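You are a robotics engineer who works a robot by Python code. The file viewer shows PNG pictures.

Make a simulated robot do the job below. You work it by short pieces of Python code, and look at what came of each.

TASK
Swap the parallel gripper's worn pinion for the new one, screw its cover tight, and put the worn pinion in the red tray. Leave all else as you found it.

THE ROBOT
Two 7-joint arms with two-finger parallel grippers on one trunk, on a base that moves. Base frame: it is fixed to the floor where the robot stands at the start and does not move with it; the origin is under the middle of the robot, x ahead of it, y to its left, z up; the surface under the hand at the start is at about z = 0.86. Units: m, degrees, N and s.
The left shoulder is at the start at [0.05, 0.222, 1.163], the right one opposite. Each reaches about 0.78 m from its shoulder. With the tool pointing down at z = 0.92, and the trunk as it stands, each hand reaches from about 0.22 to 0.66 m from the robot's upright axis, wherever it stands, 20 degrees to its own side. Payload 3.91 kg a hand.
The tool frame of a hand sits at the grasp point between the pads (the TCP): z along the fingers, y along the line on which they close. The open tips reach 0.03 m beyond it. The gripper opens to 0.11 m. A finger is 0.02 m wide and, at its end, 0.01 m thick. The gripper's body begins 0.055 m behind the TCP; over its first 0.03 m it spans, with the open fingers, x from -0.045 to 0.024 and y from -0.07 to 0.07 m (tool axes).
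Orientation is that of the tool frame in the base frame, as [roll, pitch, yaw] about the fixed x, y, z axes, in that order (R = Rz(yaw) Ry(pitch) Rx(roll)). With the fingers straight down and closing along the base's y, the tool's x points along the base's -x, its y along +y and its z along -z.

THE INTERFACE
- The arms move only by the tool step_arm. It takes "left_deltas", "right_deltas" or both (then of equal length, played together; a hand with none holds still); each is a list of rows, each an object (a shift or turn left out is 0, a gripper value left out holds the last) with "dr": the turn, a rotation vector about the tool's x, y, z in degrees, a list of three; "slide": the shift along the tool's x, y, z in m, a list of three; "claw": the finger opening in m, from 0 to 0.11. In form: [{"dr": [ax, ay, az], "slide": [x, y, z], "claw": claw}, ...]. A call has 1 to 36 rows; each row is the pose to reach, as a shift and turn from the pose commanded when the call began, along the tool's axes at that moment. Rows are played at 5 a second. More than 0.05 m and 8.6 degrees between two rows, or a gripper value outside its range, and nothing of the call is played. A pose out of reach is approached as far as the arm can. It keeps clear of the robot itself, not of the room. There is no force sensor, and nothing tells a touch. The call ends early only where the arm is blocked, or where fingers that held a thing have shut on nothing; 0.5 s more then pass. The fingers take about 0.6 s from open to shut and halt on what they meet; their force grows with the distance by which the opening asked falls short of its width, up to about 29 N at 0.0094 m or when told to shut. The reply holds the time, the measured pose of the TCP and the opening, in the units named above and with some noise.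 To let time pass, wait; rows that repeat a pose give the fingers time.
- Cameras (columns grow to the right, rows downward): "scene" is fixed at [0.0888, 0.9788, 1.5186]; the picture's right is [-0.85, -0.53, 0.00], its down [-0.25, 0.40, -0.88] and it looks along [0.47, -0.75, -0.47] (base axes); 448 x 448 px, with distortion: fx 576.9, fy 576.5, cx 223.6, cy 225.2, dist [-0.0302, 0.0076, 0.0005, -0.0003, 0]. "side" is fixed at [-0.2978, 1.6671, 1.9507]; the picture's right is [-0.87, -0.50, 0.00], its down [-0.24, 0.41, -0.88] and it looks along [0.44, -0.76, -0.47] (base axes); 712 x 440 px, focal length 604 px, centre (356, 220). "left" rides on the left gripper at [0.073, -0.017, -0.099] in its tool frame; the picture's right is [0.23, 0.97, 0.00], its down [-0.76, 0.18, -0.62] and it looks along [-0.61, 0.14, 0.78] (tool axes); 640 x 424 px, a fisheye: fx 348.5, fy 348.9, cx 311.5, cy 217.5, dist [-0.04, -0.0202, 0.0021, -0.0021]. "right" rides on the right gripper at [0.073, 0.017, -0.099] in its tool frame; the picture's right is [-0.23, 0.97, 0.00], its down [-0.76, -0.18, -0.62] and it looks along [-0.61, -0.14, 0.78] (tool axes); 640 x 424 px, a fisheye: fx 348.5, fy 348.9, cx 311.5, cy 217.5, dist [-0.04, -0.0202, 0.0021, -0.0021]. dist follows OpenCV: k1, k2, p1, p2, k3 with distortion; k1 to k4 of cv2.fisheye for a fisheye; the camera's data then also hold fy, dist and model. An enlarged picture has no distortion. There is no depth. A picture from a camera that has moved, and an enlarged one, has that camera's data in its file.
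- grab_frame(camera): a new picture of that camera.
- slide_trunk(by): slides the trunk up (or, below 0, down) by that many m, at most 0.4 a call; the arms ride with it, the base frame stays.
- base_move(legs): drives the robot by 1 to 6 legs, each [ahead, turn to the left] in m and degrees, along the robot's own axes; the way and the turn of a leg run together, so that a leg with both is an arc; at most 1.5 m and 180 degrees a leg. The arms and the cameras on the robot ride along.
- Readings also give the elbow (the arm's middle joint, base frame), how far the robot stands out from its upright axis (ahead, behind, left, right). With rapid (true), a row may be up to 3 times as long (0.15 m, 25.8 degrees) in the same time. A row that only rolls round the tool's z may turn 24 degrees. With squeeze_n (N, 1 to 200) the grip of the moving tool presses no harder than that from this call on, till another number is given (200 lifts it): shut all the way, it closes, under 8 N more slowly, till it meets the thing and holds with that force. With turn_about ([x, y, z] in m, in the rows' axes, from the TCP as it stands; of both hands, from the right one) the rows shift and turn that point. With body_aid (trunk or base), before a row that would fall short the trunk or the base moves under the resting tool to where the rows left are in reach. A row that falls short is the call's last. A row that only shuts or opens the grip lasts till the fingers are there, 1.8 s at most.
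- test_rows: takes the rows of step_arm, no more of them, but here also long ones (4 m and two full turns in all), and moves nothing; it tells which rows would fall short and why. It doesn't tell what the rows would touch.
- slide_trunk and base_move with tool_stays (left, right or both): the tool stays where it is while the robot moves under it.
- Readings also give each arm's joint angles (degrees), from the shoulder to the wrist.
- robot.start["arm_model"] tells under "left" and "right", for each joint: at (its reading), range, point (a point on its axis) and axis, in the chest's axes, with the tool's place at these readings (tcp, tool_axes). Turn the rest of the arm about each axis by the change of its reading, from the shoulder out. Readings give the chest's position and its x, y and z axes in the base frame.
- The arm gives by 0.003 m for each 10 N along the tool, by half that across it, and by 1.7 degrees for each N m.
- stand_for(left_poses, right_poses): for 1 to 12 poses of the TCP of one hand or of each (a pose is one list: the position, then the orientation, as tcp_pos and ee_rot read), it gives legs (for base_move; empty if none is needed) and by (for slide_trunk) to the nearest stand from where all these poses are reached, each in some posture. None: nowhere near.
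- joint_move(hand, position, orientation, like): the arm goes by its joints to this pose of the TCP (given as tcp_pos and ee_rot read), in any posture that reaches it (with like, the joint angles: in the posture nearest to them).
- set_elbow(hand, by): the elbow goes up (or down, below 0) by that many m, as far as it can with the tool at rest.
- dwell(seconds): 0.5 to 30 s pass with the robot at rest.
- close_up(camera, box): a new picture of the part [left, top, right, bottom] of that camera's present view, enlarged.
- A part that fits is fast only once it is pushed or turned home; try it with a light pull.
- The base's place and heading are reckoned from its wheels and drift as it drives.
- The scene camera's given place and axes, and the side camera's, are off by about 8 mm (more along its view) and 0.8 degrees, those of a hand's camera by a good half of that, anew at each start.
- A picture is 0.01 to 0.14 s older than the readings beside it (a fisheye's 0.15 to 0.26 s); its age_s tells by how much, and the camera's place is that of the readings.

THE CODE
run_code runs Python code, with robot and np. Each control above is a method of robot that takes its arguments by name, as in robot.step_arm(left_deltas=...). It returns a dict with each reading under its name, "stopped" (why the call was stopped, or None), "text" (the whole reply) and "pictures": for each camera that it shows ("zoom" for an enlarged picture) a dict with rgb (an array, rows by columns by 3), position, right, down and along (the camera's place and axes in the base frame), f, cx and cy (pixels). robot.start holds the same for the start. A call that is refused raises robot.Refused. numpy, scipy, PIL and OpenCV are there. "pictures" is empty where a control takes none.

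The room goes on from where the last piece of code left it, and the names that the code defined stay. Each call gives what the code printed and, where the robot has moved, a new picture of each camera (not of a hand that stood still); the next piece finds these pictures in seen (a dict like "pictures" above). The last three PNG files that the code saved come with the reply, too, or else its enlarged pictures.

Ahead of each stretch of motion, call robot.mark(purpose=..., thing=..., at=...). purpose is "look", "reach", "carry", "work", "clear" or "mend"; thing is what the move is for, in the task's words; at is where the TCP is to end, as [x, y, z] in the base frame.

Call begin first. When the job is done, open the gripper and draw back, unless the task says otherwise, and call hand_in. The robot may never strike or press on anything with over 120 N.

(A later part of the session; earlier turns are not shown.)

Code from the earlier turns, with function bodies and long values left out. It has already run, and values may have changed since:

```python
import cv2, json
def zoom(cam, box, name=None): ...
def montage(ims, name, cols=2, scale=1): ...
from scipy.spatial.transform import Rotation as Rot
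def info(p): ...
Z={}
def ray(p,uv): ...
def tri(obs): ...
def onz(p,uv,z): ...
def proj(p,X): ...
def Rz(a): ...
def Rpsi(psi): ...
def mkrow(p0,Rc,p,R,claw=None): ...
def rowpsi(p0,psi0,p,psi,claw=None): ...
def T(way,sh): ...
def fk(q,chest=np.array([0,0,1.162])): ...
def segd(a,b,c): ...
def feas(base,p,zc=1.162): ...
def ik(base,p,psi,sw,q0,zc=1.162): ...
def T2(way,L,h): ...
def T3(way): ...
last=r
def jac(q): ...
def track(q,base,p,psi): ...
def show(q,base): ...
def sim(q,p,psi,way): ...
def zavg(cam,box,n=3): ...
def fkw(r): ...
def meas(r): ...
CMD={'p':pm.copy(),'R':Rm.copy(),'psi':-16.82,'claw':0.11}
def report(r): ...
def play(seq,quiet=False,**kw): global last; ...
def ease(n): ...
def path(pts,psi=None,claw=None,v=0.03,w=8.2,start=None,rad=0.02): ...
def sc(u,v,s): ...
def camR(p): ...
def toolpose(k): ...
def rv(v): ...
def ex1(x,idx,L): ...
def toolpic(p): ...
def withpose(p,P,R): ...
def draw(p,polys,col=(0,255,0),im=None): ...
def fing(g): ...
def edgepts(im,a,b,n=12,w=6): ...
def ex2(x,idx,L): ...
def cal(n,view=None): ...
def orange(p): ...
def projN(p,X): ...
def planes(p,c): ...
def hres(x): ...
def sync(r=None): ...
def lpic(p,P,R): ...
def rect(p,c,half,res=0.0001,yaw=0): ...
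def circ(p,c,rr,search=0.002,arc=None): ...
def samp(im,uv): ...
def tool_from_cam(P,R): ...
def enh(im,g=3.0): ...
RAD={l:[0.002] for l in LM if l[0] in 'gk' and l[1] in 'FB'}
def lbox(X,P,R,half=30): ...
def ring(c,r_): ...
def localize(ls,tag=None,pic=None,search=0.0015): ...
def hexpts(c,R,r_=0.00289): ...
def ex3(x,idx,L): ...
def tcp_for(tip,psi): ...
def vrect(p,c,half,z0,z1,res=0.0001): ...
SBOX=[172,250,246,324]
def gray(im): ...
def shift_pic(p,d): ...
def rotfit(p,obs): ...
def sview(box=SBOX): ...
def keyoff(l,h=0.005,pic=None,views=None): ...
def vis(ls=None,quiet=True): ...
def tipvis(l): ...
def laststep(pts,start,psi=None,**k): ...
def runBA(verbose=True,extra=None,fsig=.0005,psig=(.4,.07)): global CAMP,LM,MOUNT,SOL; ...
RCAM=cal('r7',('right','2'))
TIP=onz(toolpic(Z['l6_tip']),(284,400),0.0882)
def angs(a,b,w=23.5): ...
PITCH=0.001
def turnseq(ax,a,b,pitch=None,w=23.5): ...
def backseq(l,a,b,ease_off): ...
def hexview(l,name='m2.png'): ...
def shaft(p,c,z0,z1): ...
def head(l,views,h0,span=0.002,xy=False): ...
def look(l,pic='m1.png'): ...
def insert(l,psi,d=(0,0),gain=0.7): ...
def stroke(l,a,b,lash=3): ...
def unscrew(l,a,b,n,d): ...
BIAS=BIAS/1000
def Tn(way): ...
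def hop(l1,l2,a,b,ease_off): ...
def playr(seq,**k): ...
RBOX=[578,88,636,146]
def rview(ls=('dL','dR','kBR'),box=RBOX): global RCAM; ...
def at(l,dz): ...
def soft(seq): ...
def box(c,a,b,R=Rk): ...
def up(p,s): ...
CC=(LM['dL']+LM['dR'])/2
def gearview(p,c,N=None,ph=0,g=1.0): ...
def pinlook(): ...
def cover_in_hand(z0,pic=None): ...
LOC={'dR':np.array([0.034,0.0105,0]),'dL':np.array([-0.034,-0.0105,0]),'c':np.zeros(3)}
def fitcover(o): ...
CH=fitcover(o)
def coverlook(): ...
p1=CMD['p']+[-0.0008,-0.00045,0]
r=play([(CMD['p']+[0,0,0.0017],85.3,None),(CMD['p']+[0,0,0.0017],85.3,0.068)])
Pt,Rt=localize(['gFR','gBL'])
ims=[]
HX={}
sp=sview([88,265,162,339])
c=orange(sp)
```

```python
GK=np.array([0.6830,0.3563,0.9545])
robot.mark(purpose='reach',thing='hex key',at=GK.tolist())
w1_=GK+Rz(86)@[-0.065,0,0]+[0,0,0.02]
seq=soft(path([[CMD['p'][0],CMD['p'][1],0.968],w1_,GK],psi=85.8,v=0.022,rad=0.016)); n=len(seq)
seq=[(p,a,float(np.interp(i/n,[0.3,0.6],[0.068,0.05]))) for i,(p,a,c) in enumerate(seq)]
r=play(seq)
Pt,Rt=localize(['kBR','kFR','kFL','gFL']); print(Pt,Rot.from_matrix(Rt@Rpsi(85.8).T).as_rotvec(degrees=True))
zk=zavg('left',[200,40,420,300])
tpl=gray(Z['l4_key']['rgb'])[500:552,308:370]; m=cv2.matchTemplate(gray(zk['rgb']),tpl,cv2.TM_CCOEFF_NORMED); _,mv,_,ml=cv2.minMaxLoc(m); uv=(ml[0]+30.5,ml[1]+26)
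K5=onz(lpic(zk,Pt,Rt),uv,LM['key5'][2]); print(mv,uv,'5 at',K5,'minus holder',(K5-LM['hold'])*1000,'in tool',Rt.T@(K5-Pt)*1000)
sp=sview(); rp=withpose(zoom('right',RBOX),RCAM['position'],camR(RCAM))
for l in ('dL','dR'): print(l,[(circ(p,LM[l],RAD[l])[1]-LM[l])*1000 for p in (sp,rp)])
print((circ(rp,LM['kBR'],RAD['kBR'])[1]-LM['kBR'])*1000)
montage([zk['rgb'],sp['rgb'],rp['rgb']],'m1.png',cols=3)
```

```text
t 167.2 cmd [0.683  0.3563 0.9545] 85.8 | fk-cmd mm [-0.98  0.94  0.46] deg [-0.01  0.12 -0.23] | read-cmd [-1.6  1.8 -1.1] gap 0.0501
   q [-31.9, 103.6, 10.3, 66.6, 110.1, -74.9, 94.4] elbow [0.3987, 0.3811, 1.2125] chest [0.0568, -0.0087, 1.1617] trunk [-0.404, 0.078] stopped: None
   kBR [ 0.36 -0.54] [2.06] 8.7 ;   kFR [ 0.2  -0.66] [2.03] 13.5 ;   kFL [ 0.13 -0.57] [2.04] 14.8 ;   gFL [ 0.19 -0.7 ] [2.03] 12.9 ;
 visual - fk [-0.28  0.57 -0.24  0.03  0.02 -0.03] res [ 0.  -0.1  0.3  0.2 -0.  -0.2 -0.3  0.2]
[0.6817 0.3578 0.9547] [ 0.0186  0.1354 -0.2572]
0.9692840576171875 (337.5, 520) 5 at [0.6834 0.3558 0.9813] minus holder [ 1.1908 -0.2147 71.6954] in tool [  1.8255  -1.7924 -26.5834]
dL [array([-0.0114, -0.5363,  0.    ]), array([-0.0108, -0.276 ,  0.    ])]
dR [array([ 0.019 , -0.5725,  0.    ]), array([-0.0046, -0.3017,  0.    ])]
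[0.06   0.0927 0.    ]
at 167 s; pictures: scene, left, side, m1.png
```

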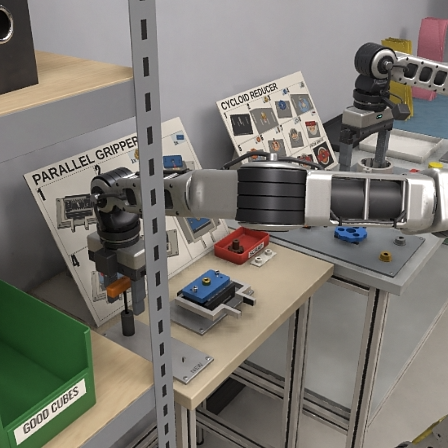

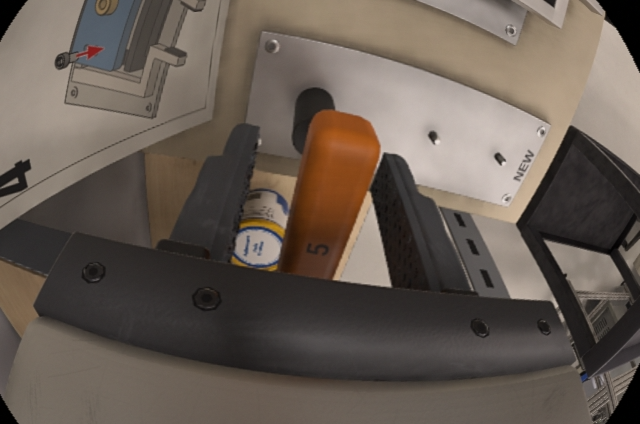

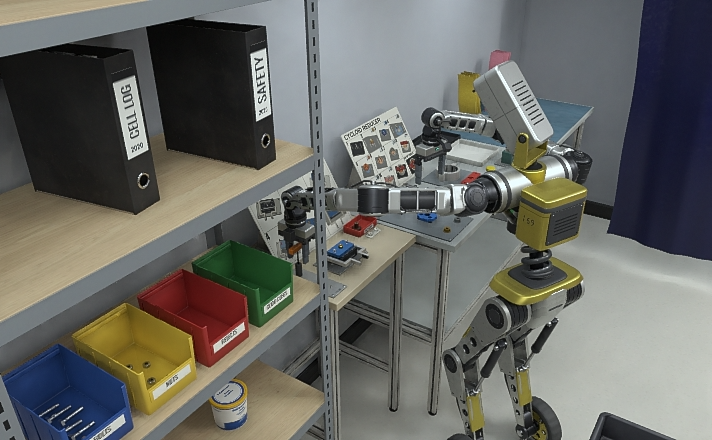

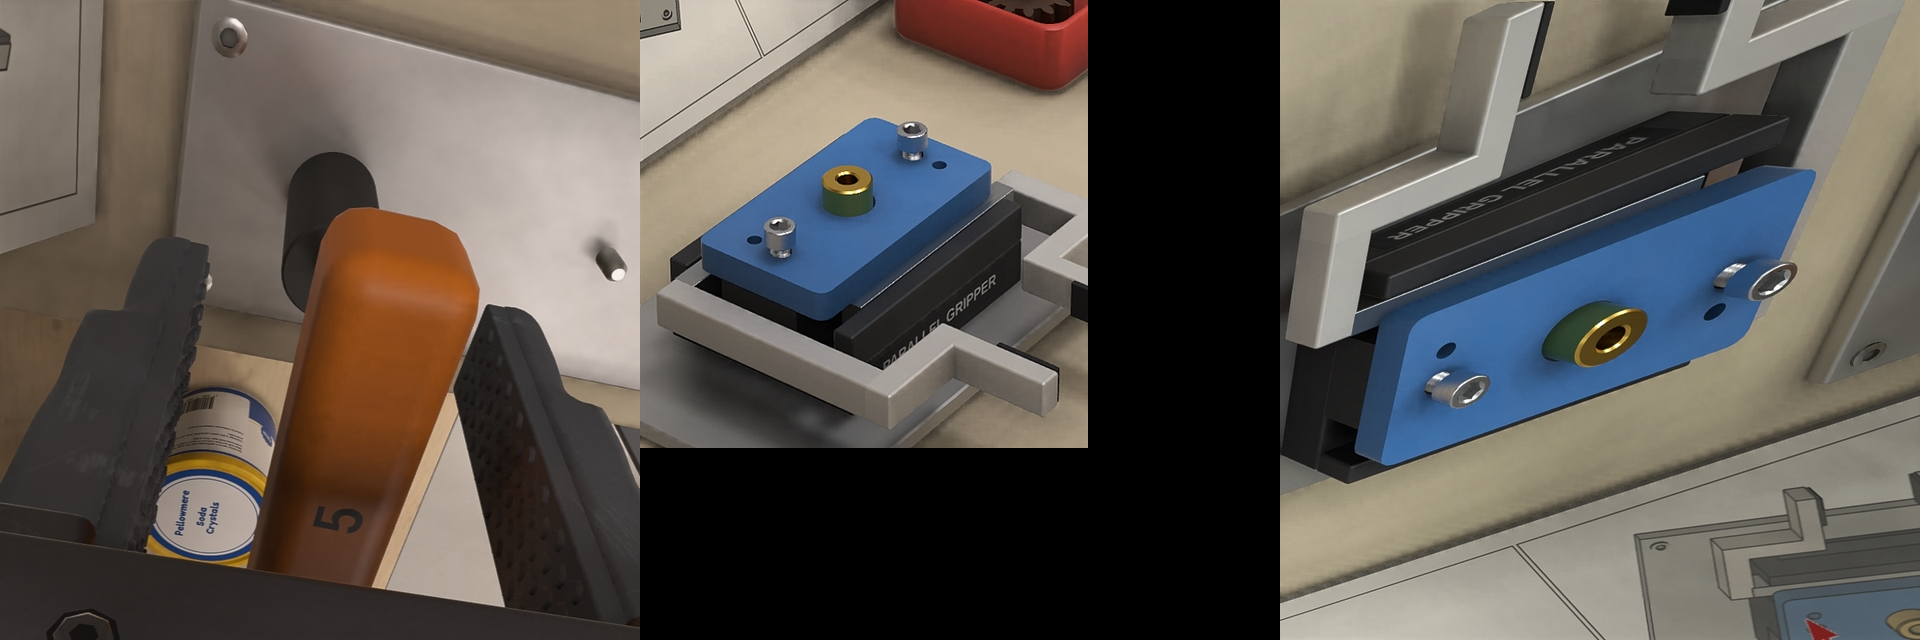

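```python
for l in ('dL','dR'): LM[l]=LM[l]+[0,-0.00045,0]
rview()
GK=CMD['p']+[0.001,-0.0012,0]
r=play([(GK,85.9,0.04),(GK,85.9,0.028),(GK,85.9,0.0)])
assert 0.016<r['left_finger_gap']<0.019
KEYG2=(GK.copy(),meas(last))
XY={l:LM[l][:2].copy() for l in ('sL','sR')}; DZ={'sL':0.0,'sR':0.0}; H={'sL':0.004,'sR':0.004}
B=tcp_for(at('sL',0.0045),103.5)
robot.mark(purpose='carry',thing='hex key to the left cover screw',at=B.tolist())
seq=path([GK+[0,0,0.062]],v=0.018)[:-1]; s0=seq[-1][0]; print(s0-GK)
seq+=soft(path([GK+[0,0,0.072],[B[0],B[1],GK[2]+0.072],B],psi=103.5,start=(s0,85.9,0),v=0.02,rad=0.012))
r=play(seq)
Z['l8_tip']=zavg('left',[280,65,350,135])
d,h,x=look('sL'); o=tipvis('sL'); hexview('sL')
```

```text
t 168.3 cmd [0.684  0.3551 0.9545] 85.9 | fk-cmd mm [0.07 0.49 0.44] deg [ 0.01  0.12 -0.36] | read-cmd [0.8 1.3 0.1] gap 0.0173
   q [-33.4, 104.3, 11.0, 66.1, 111.0, -74.5, 94.2] elbow [0.4041, 0.3794, 1.218] chest [0.0568, -0.0087, 1.1617] trunk [-0.404, 0.078] stopped: None
[0.     0.     0.0576]
t 172.0 cmd [0.6208 0.2345 1.0083] 103.5 | fk-cmd mm [-0.24 -0.18 -0.79] deg [ 0.    0.08 -0.08] | read-cmd [-0.1 -0.4 -0.6] gap 0.0173
   q [-9.3, 104.3, 3.2, 97.0, 103.4, -82.2, 141.0] elbow [0.3829, 0.3923, 1.2302] chest [0.0569, -0.0088, 1.1617] trunk [-0.404, 0.078] stopped: None
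key - screw mm [-1.34 -0.14] lat [np.float64(1.17), np.float64(-0.98)] widths [np.float64(5.05), np.float64(5.75)] sd [np.float64(0.03), np.float64(1.37)]
head height 4.16 expected 4.0 xyz [-0.06  0.06  4.35]
 visual - fk [ 0.1   0.7   0.46 -0.03  0.05  0.04] res [-0.5  0.   0.7 -0.4 -0.1  0.1 -0.6  0.6  0.3 -0.3]
tip - screw by hand camera [-0.34  0.48  8.16] turn [-0.03  0.13 -0.04]
at 172 s; pictures: scene, left, side, m1.png, m2.png
```

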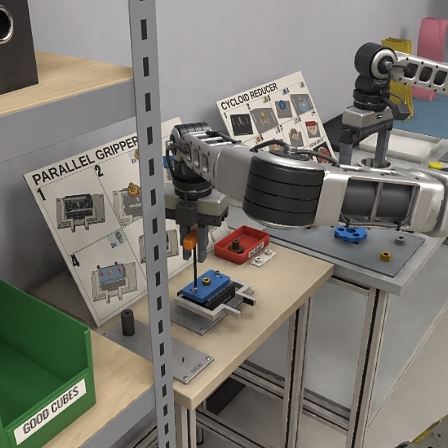

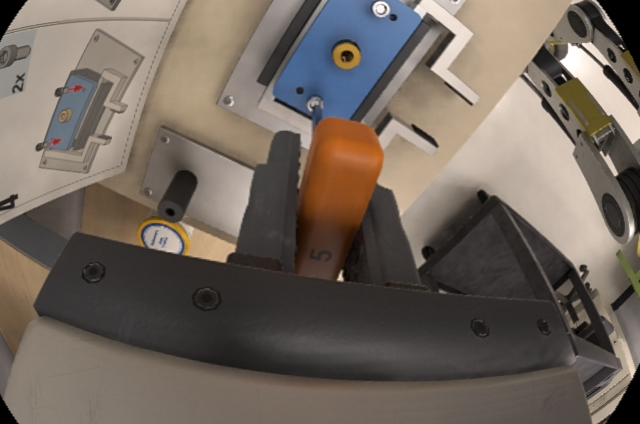

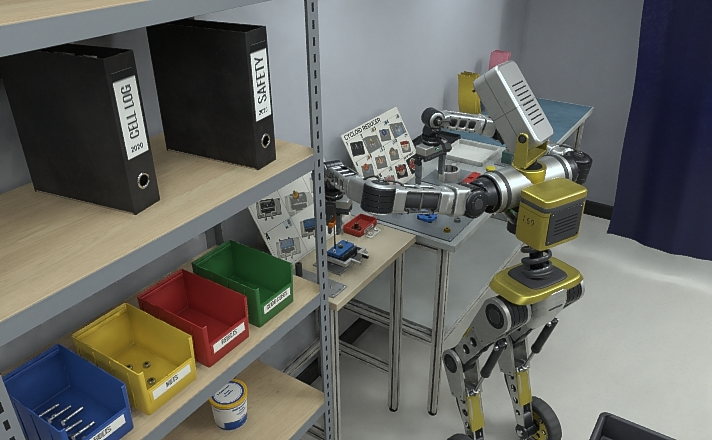

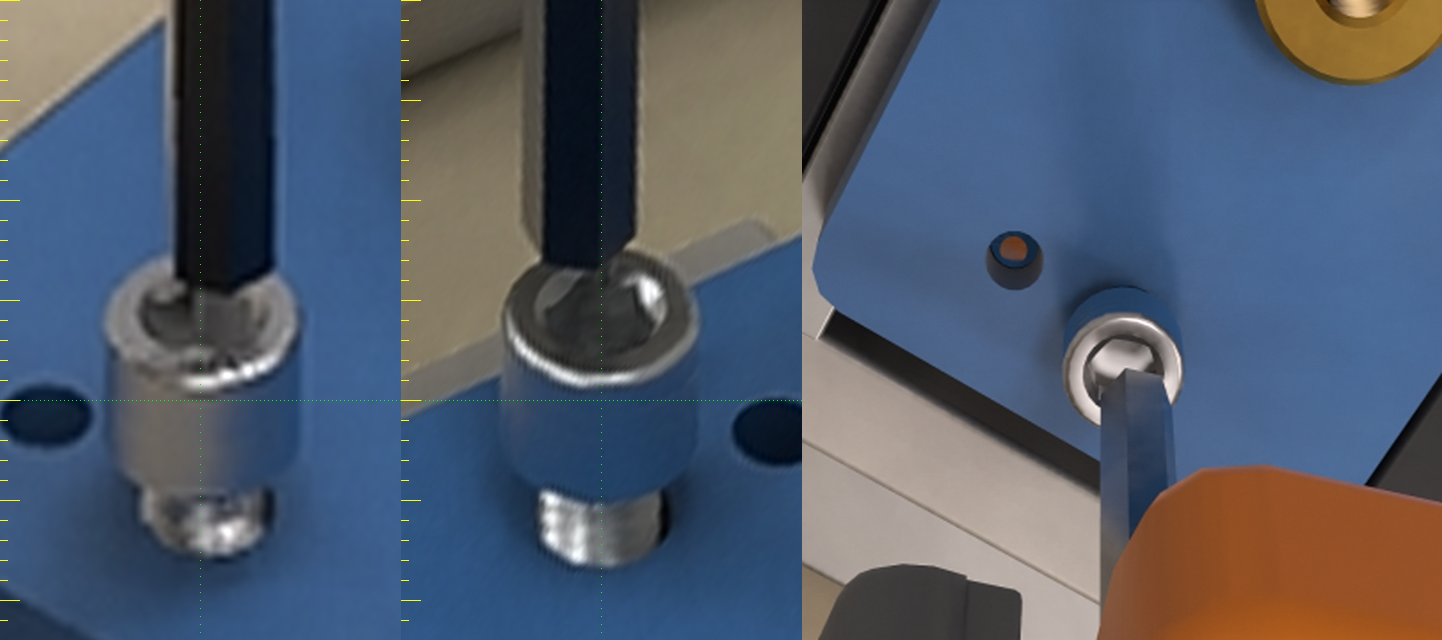

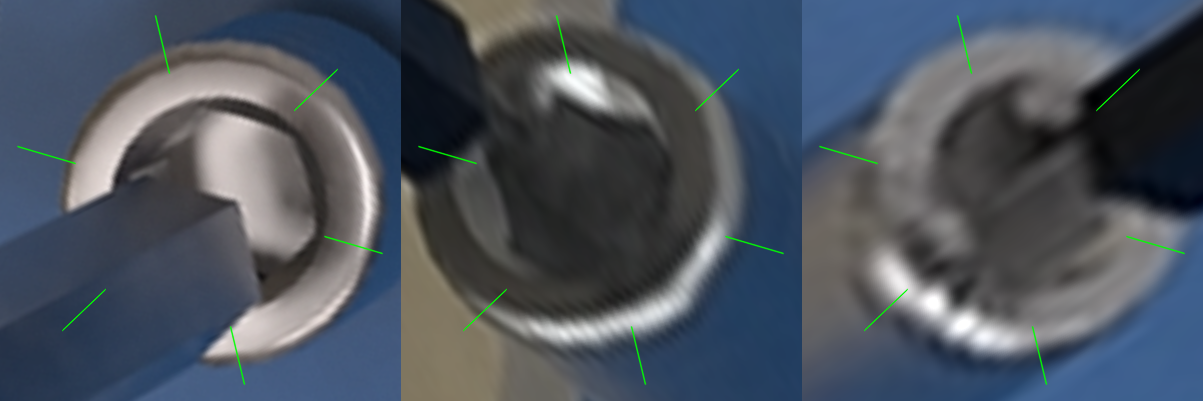

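```python
tp=toolpic(Z['l8_tip']); print(onz(tp,(312,367),0.0882)-[0.0025,-0.00144,0],TIP)
TIP=TIP+onz(tp,(324,369),0.0884)-onz(tp,(312,367),0.0882); print(TIP)
XY['sL']=(CMD['p']+Rpsi(103.5)@TIP)[:2]; print((XY['sL']-LM['sL'][:2])*1000)
robot.mark(purpose='work',thing='screw in the left cover screw',at=tcp_for(np.r_[LM['sL'][:2],LM['sL'][2]-0.0037],-199.5).tolist())
def insert(l,psi,d=(0,0),gain=0.7,zs=(0.001,-0.001,-0.003,-0.0037)):
    XY[l]=XY[l]-gain*np.array(d)
    r=play([(tcp_for(at(l,z),psi),psi,None) for z in zs],quiet=True)
    e=(meas(r)[0]-CMD['p'])*1000; print('insert: fk-cmd',np.round(e,2),'gap',r['left_finger_gap']); return e[2]<2.0 and not r['stopped']
DZ['sL']=-0.0004
if insert('sL',103.5,d-BIAS-x[:2],0.9,(0.0028,0.0012,-0.001,-0.003,-0.0037)):
    o=tipvis('sL')
    if o[2]<2.0: stroke('sL',103.5,-199.5)
d,h,x=look('sL')
```

```text
[-0.0001 -0.0005  0.0882] [ 0.0001 -0.0006  0.0882]
[0.0001 0.0004 0.0884]
[-0.9491 -0.2112]
insert: fk-cmd [0.05 0.6  0.73] gap 0.0173
 visual - fk [-0.04 -0.07  0.53 -0.13  0.09 -0.01] res [-0.4  0.1  1.  -0.4 -0.3 -0.1 -0.7  0.8  0.5 -0.4]
tip - screw by hand camera [-0.18  0.19  1.16] turn [-0.05  0.14 -0.06]
turn: fk-cmd [-0.59  0.1   0.79] [ 0.2  -0.28 -0.02] gap 0.0173 q [-14.7, 97.4, 13.5, 97.4, 96.6, -87.7, -160.5]
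key - screw mm [-0.26 -0.29] lat [np.float64(0.38), np.float64(-0.02)] widths [np.float64(5.0), np.float64(5.75)] sd [np.float64(0.02), np.float64(0.9)]
head height 3.33 expected 3.17 xyz [-0.05  0.09  3.51]
at 176 s; pictures: scene, left, side, m1.png
```

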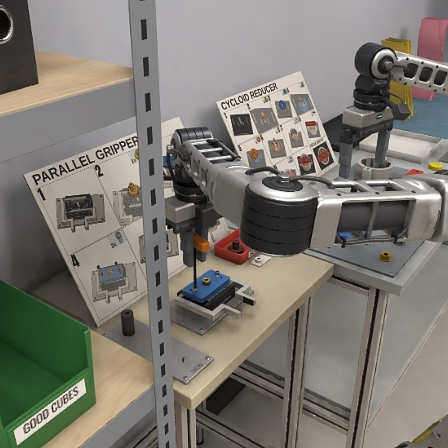

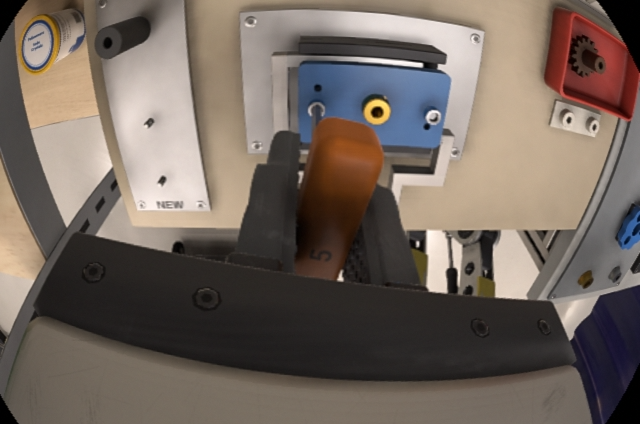

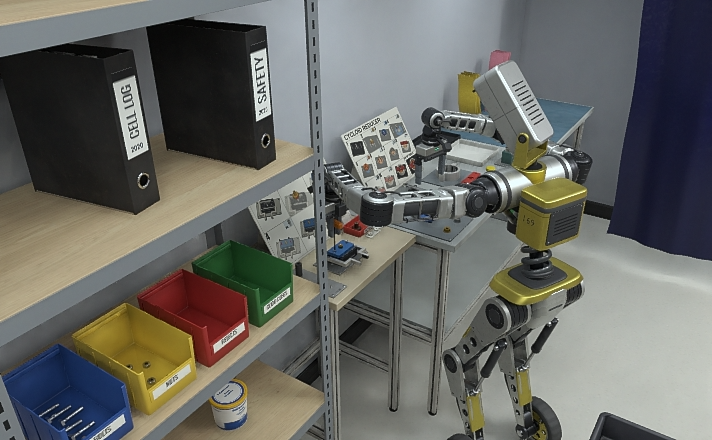

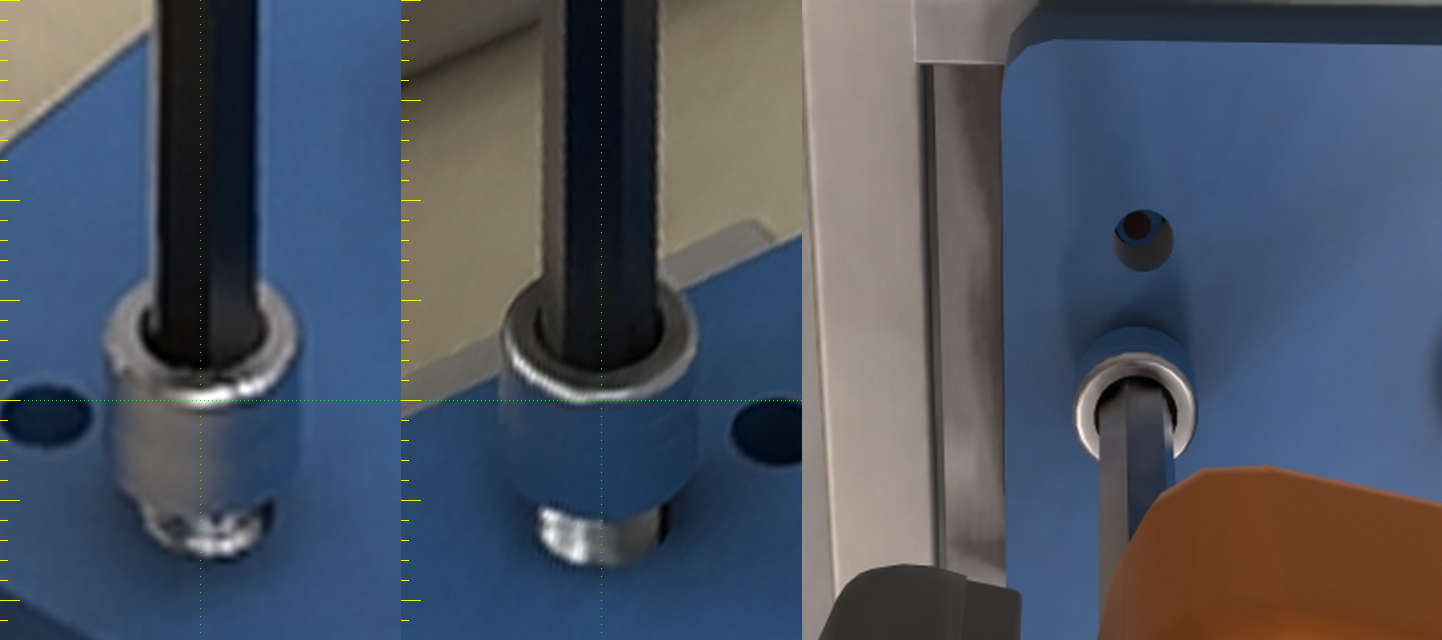

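```python
def screwin(l,a,b,n):
    for i in range(n):
        play(backseq(l,b,a,2),quiet=True); d,h,x=look(l)
        if np.linalg.norm(d-BIAS)>0.0012: return 'off',d
        if not insert(l,a,d-BIAS,0.55): return 'notin',d
        if not stroke(l,a,b): return 'stopped',d
        h=head(l,[sview()],H[l])[2]-0.2; print('  -> height',round(h,2),'expected',round(H[l]*1000,2))
        if abs(h-H[l]*1000)>0.25: return 'slipped',d
    return 'ok',d
st,d=screwin('sL',103.5,-199.5,3); print(st,last['clock'])
if st=='ok': play(backseq('sL',-199.5,103.5,2))
d,h,x=look('sL')
```

```text
key - screw mm [0.13 0.21] lat [np.float64(-0.22), np.float64(-0.02)] widths [np.float64(5.05), np.float64(5.75)] sd [np.float64(0.04), np.float64(0.9)]
head height 3.33 expected 3.17 xyz [-0.07  0.1   3.53]
insert: fk-cmd [-0.09  0.48  0.66] gap 0.0173
turn: fk-cmd [-0.18  0.44  0.34] [ 0.18  0.   -0.03] gap 0.0173 q [-15.5, 97.7, 13.8, 97.1, 97.0, -87.4, -160.7]
  -> height 2.25 expected 2.33
key - screw mm [-0.06 -0.65] lat [np.float64(0.43), np.float64(0.35)] widths [np.float64(5.05), np.float64(5.75)] sd [np.float64(0.03), np.float64(0.68)]
head height 2.49 expected 2.33 xyz [-0.08  0.11  2.69]
insert: fk-cmd [-0.04 -0.09  1.48] gap 0.0173
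turn: fk-cmd [-0.62 -0.28  1.01] [ 0.27 -0.02  0.09] gap 0.0173 q [-15.3, 97.8, 13.5, 97.3, 97.0, -87.3, -160.4]
  -> height 1.5 expected 1.5
key - screw mm [ 0.1  -0.28] lat [np.float64(0.08), np.float64(0.25)] widths [np.float64(5.05), np.float64(5.75)] sd [np.float64(0.04), np.float64(0.26)]
head height 1.66 expected 1.5 xyz [-0.09  0.12  1.86]
insert: fk-cmd [0.54 0.35 1.34] gap 0.0173
turn: fk-cmd [0.04 0.06 1.41] [ 0.28 -0.18 -0.28] gap 0.0173 q [-15.2, 97.7, 13.4, 97.3, 96.8, -87.2, -160.8]
  -> height 0.63 expected 0.67
ok 201.7
t 205.8 cmd [0.6214 0.2345 1.0023] 103.5 | fk-cmd mm [-0.34  0.67  0.82] deg [ 0.21  0.04 -0.25] | read-cmd [-0.2  0.4  1.6] gap 0.0173
   q [-9.9, 104.4, 2.9, 97.0, 103.2, -81.4, 140.8] elbow [0.3813, 0.3929, 1.2341] chest [0.0572, -0.0072, 1.162] trunk [-0.404, 0.078] stopped: None
key - screw mm [-0.5   0.41] lat [np.float64(0.17), np.float64(-0.65)] widths [np.float64(5.05), np.float64(5.75)] sd [np.float64(0.02), np.float64(0.25)]
head height 0.83 expected 0.67 xyz [-0.12  0.13  1.03]
at 206 s; pictures: scene, left, side, m1.png
```

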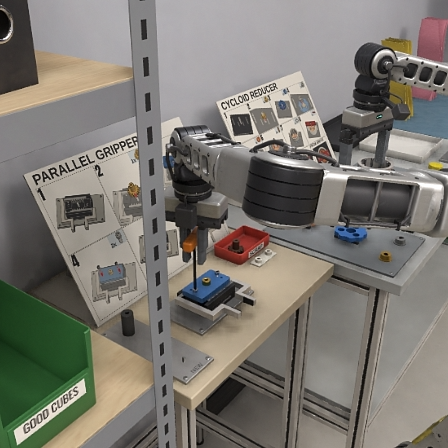

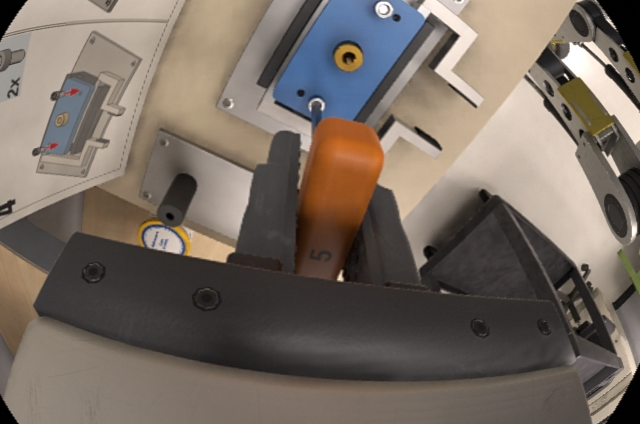

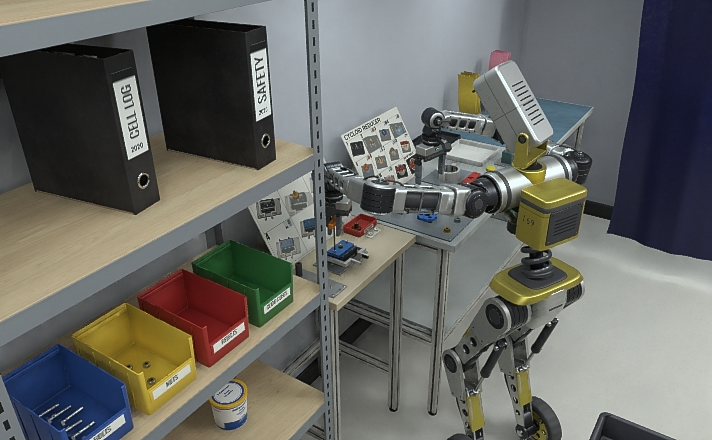

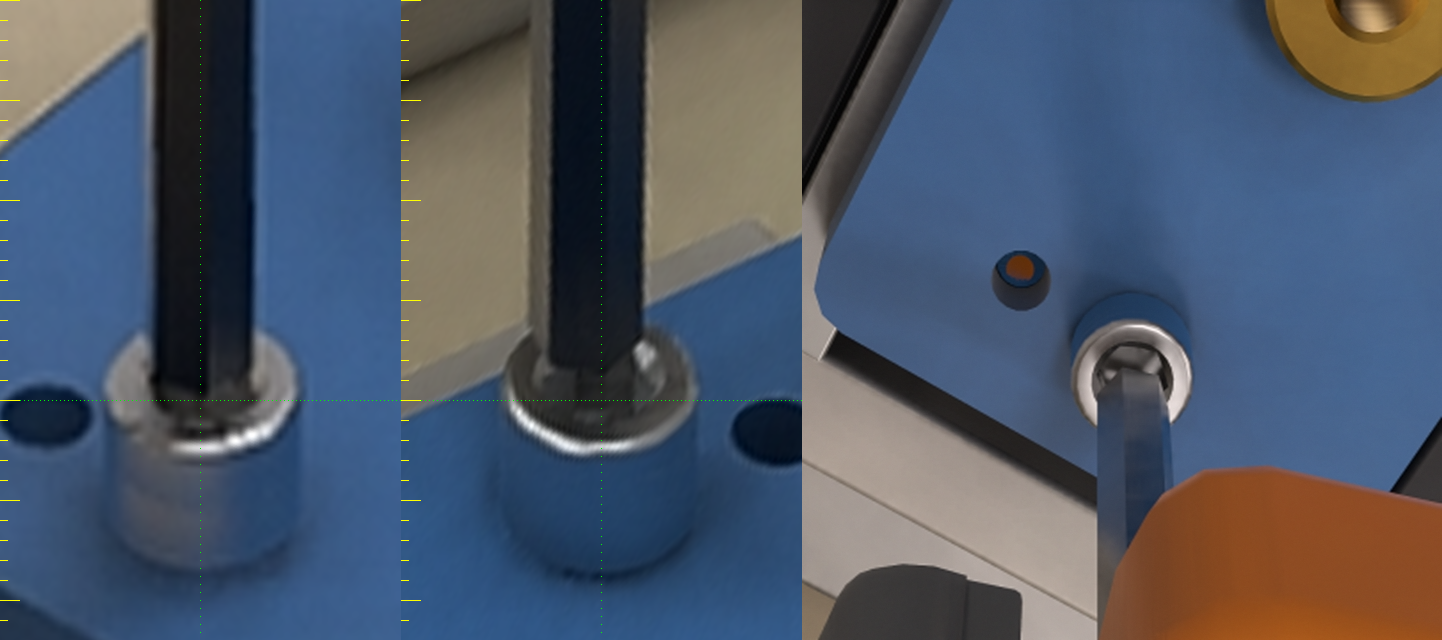

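```python
def torque_read():
    pm,Rm=meas(last); lag=Rot.from_matrix(Rm@CMD['R'].T).as_rotvec(degrees=True)
    print('psi',round(CMD['psi'],1),'lag',np.round(lag,2),'fk-cmd',np.round((pm-CMD['p'])*1000,2),'gap',last['left_finger_gap'],last['stopped']); return lag[2],last['left_finger_gap']
def nip(l,step,n,gapmax=0.0183):
    for i in range(n):
        a=CMD['psi']-step; H[l]=max(0,H[l]-step/360*PITCH)
        play([(tcp_for(at(l,-0.0037),a),a,None)],quiet=True); lag,g=torque_read()
        if lag>1.0 or g>gapmax or last['stopped']: break
if insert('sL',103.5,d-BIAS,0.55):
    stroke('sL',103.5,-128); torque_read(); nip('sL',7,5)
d,h,x=look('sL'); montage([zoom('left',[200,40,420,300])['rgb']],'m2.png',cols=1)
```

```text
insert: fk-cmd [-0.07  0.41  1.5 ] gap 0.0173
turn: fk-cmd [-0.42 -0.05  1.42] [ 0.18 -0.28 -0.12] gap 0.0173 q [-14.0, 97.9, 11.9, 97.6, 97.0, -86.7, -89.0]
psi -128.0 lag [ 0.18 -0.28 -0.12] fk-cmd [-0.42 -0.05  1.42] gap 0.0173 None
psi -135.0 lag [ 0.23 -0.18 -0.27] fk-cmd [-0.38  0.05  1.35] gap 0.0173 None
psi -142.0 lag [ 0.22 -0.18 -0.12] fk-cmd [-0.09  0.01  1.84] gap 0.0173 None
psi -149.0 lag [ 0.23 -0.2   0.11] fk-cmd [-0.38 -0.07  1.4 ] gap 0.0173 None
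psi -156.0 lag [ 0.14 -0.12  0.15] fk-cmd [-0.   -0.23  1.84] gap 0.0173 None
psi -163.0 lag [ 0.19 -0.06  0.25] fk-cmd [-0.25  0.05  1.36] gap 0.0173 None
key - screw mm [-0.19 -0.12] lat [np.float64(0.23), np.float64(-0.07)] widths [np.float64(5.65), np.float64(5.05)] sd [np.float64(0.04), np.float64(0.03)]
head height 0.16 expected 0 xyz [-0.07  0.07  0.34]
at 212 s; pictures: scene, left, side, m1.png, m2.png
```

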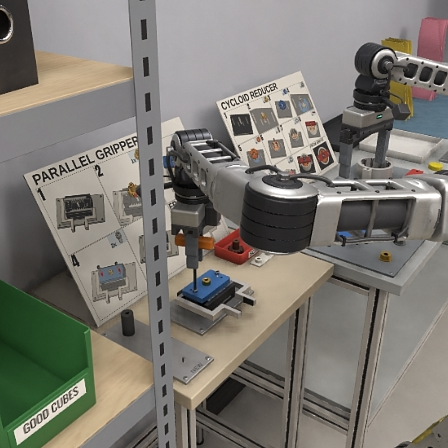

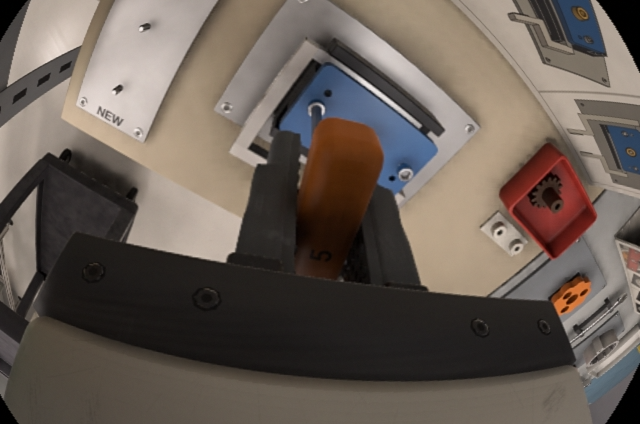

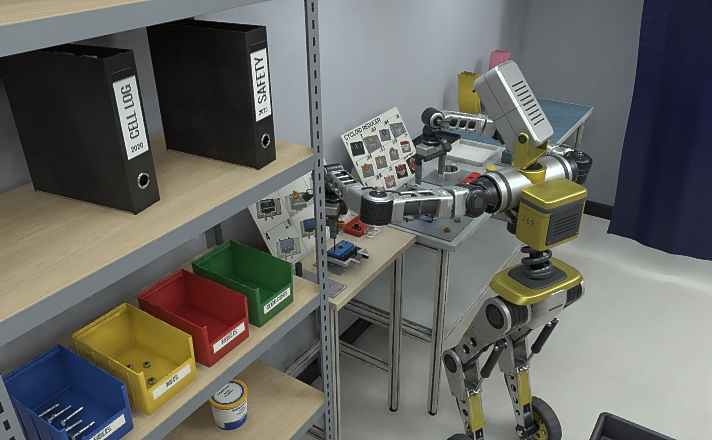

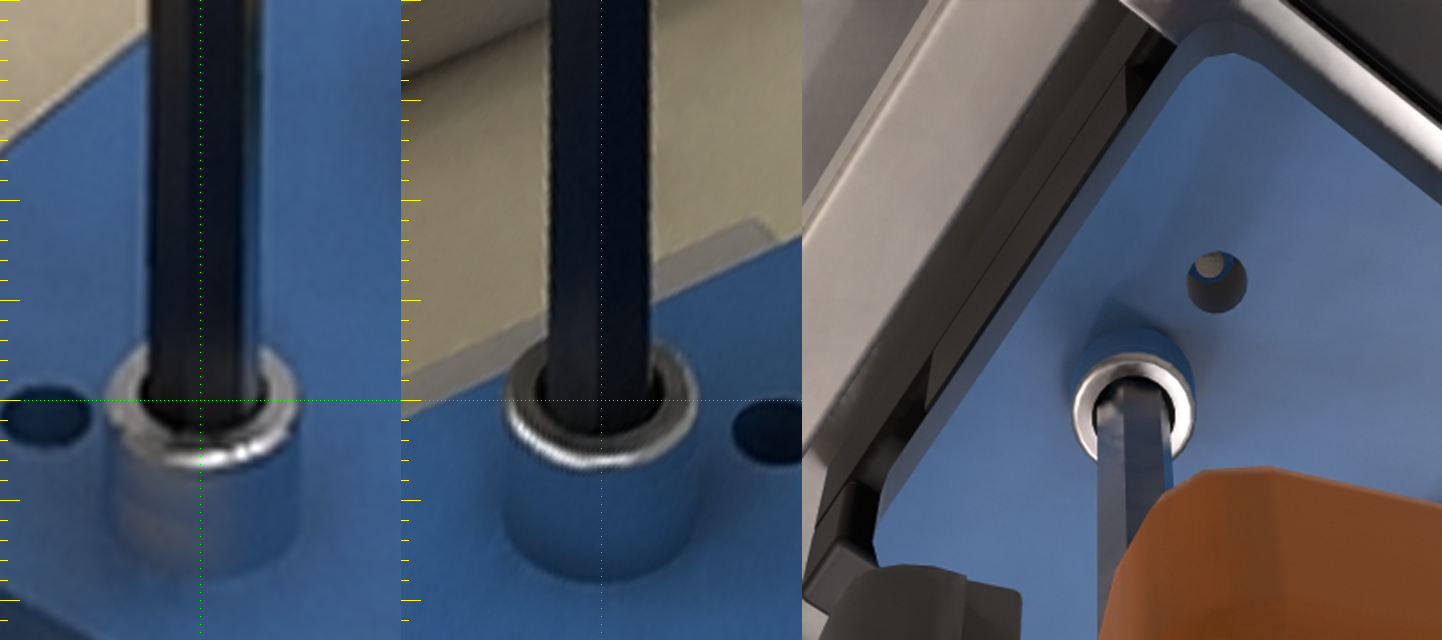

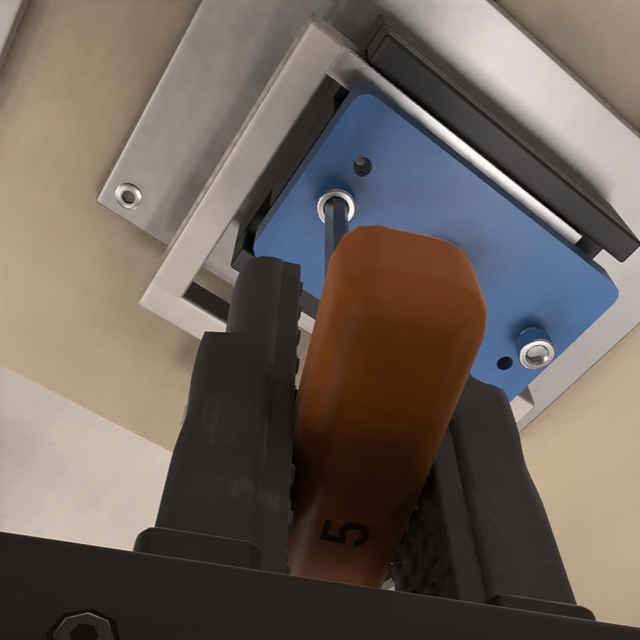

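```python
zk0=zoom('left',[200,40,420,300])
nip('sL',6,5,0.0178)
zk1=zoom('left',[200,40,420,300])
d,h,x=look('sL'); montage([zk0['rgb'],zk1['rgb']],'m2.png',cols=2)
```

```text
psi -169.0 lag [ 0.19 -0.06  0.25] fk-cmd [-0.29  0.03  1.36] gap 0.0173 None
psi -175.0 lag [ 0.19 -0.08  0.46] fk-cmd [-0.29  0.18  1.44] gap 0.0173 None
psi -181.0 lag [ 0.06 -0.11  0.57] fk-cmd [-0.24 -0.13  1.52] gap 0.0173 None
psi -187.0 lag [ 0.19 -0.1   0.85] fk-cmd [-0.32  0.23  1.5 ] gap 0.0173 None
psi -193.0 lag [ 0.06 -0.13  0.87] fk-cmd [-0.27 -0.07  1.58] gap 0.0173 None
key - screw mm [-0.34 -0.48] lat [np.float64(0.55), np.float64(0.02)] widths [np.float64(5.2), np.float64(5.85)] sd [np.float64(0.16), np.float64(0.21)]
head height 0.16 expected 0 xyz [-0.07  0.08  0.33]
at 215 s; pictures: scene, left, side, m1.png, m2.png
```

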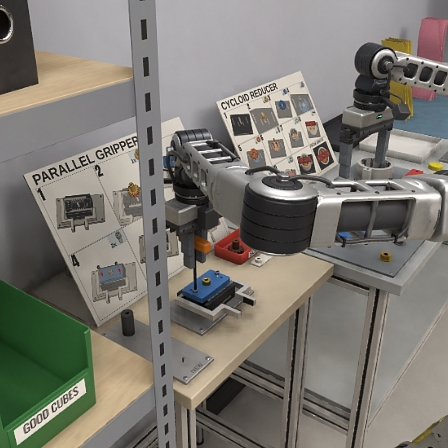

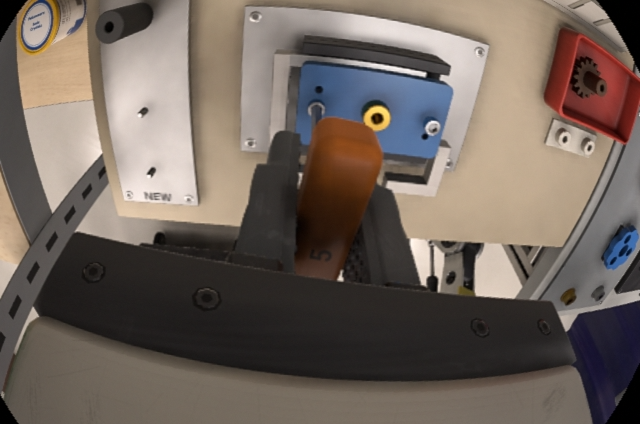

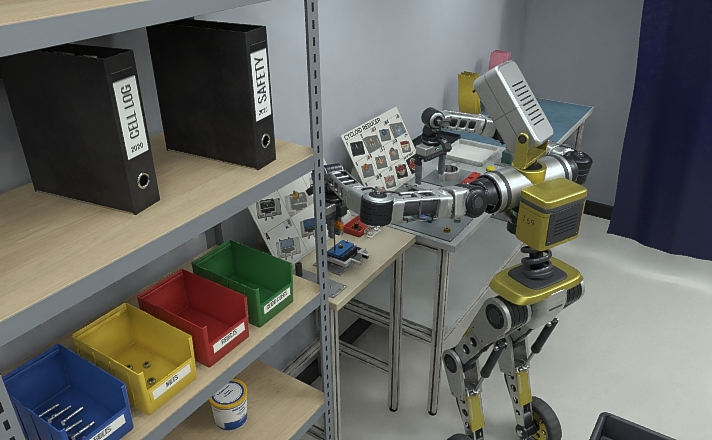

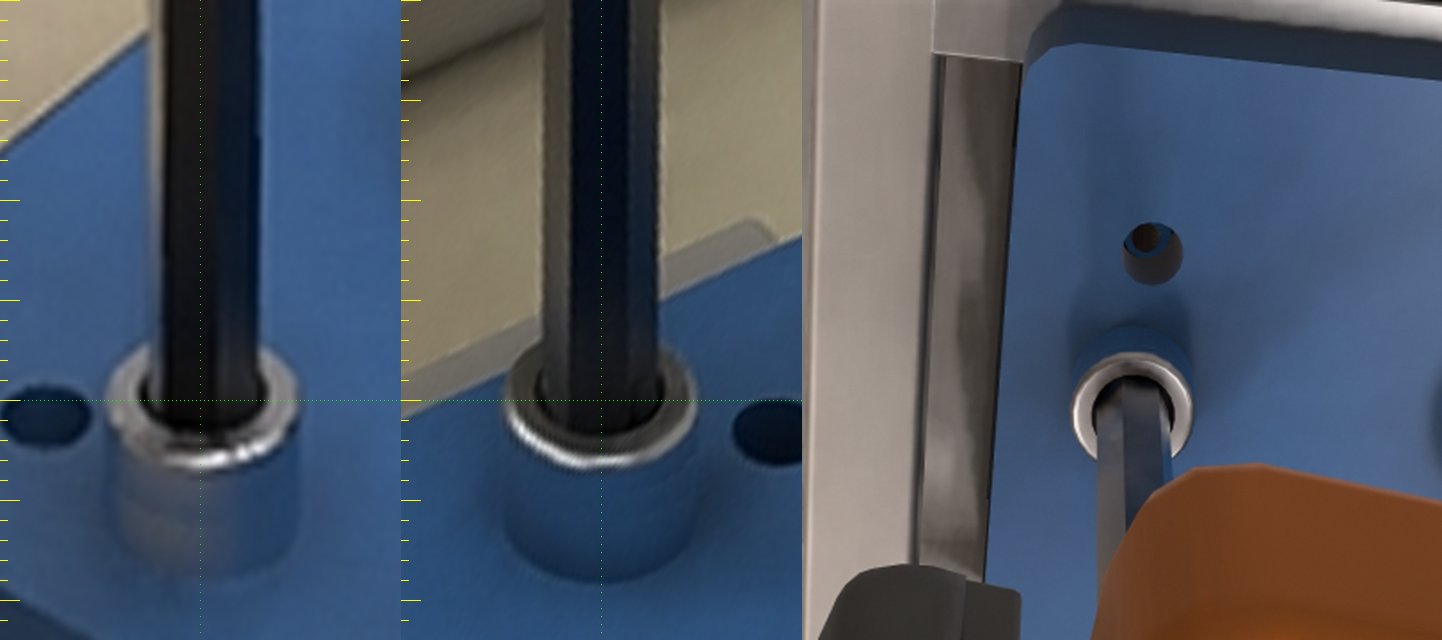

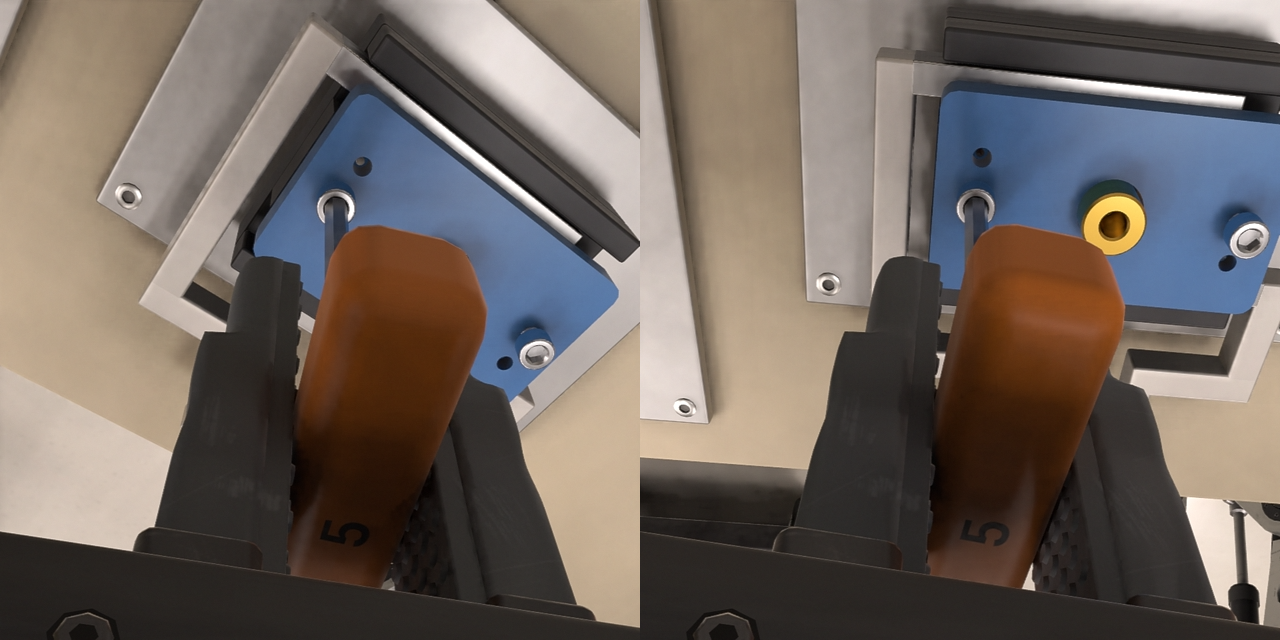

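```python
H['sL']=0.0; DZ['sL']=0.0004; DZ['sR']=-0.0001
XY['sR']=LM['sR'][:2]+(XY['sL']-LM['sL'][:2]); print((XY['sL']-LM['sL'][:2])*1000)
robot.mark(purpose='carry',thing='hex key to the right cover screw',at=tcp_for(at('sR',0.0025),106).tolist())
seq=[(tcp_for(at('sL',-0.0035),-190),-190,None)]+hop('sL','sR',-193,106,3)
r=play(seq,rapid=True)
d,h,x=look('sR'); o=tipvis('sR'); hexview('sR')
sp=cal(zavg('scene',SBOX),('scene','')); rp=rview(); rp['rgb']=zavg('right',RBOX)['rgb']
print(head('sL',(sp,rp),0,xy=True))
montage([rect(p,LM['sL'],0.006,0.00003) for p in (rp,sp,cal('r2_grip'),cal('Rs_grip'))],'m3.png',cols=2)
```

```text
[-0.2062 -0.6397]
t 219.6 cmd [0.6163 0.1662 1.0064] 106 | fk-cmd mm [0.27 0.21 0.95] deg [-0.03  0.12 -0.12] | read-cmd [ 0.2 -0.7  1.7] gap 0.0173
   q [-22.9, 126.9, 1.7, 99.9, 122.9, -62.9, 145.8] elbow [0.4038, 0.3172, 1.3191] chest [0.0572, -0.0072, 1.1621] trunk [-0.404, 0.078] stopped: None
key - screw mm [-0.41 -1.18] lat [np.float64(0.98), np.float64(0.53)] widths [np.float64(5.25), np.float64(5.85)] sd [np.float64(0.14), np.float64(0.26)]
head height 4.2 expected 4.0 xyz [ 0.1  -0.03  4.18]
 visual - fk [-0.5  -0.05 -0.74 -0.08  0.1   0.03] res [-0.1  0.1 -0.1  0.   0.3 -0.2]
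tip - screw by hand camera [-0.77 -0.65  6.61] turn [-0.11  0.21 -0.09]
[-0.096   0.0736  0.3325]
at 220 s; pictures: scene, left, side, m1.png, m2.png, m3.png
```

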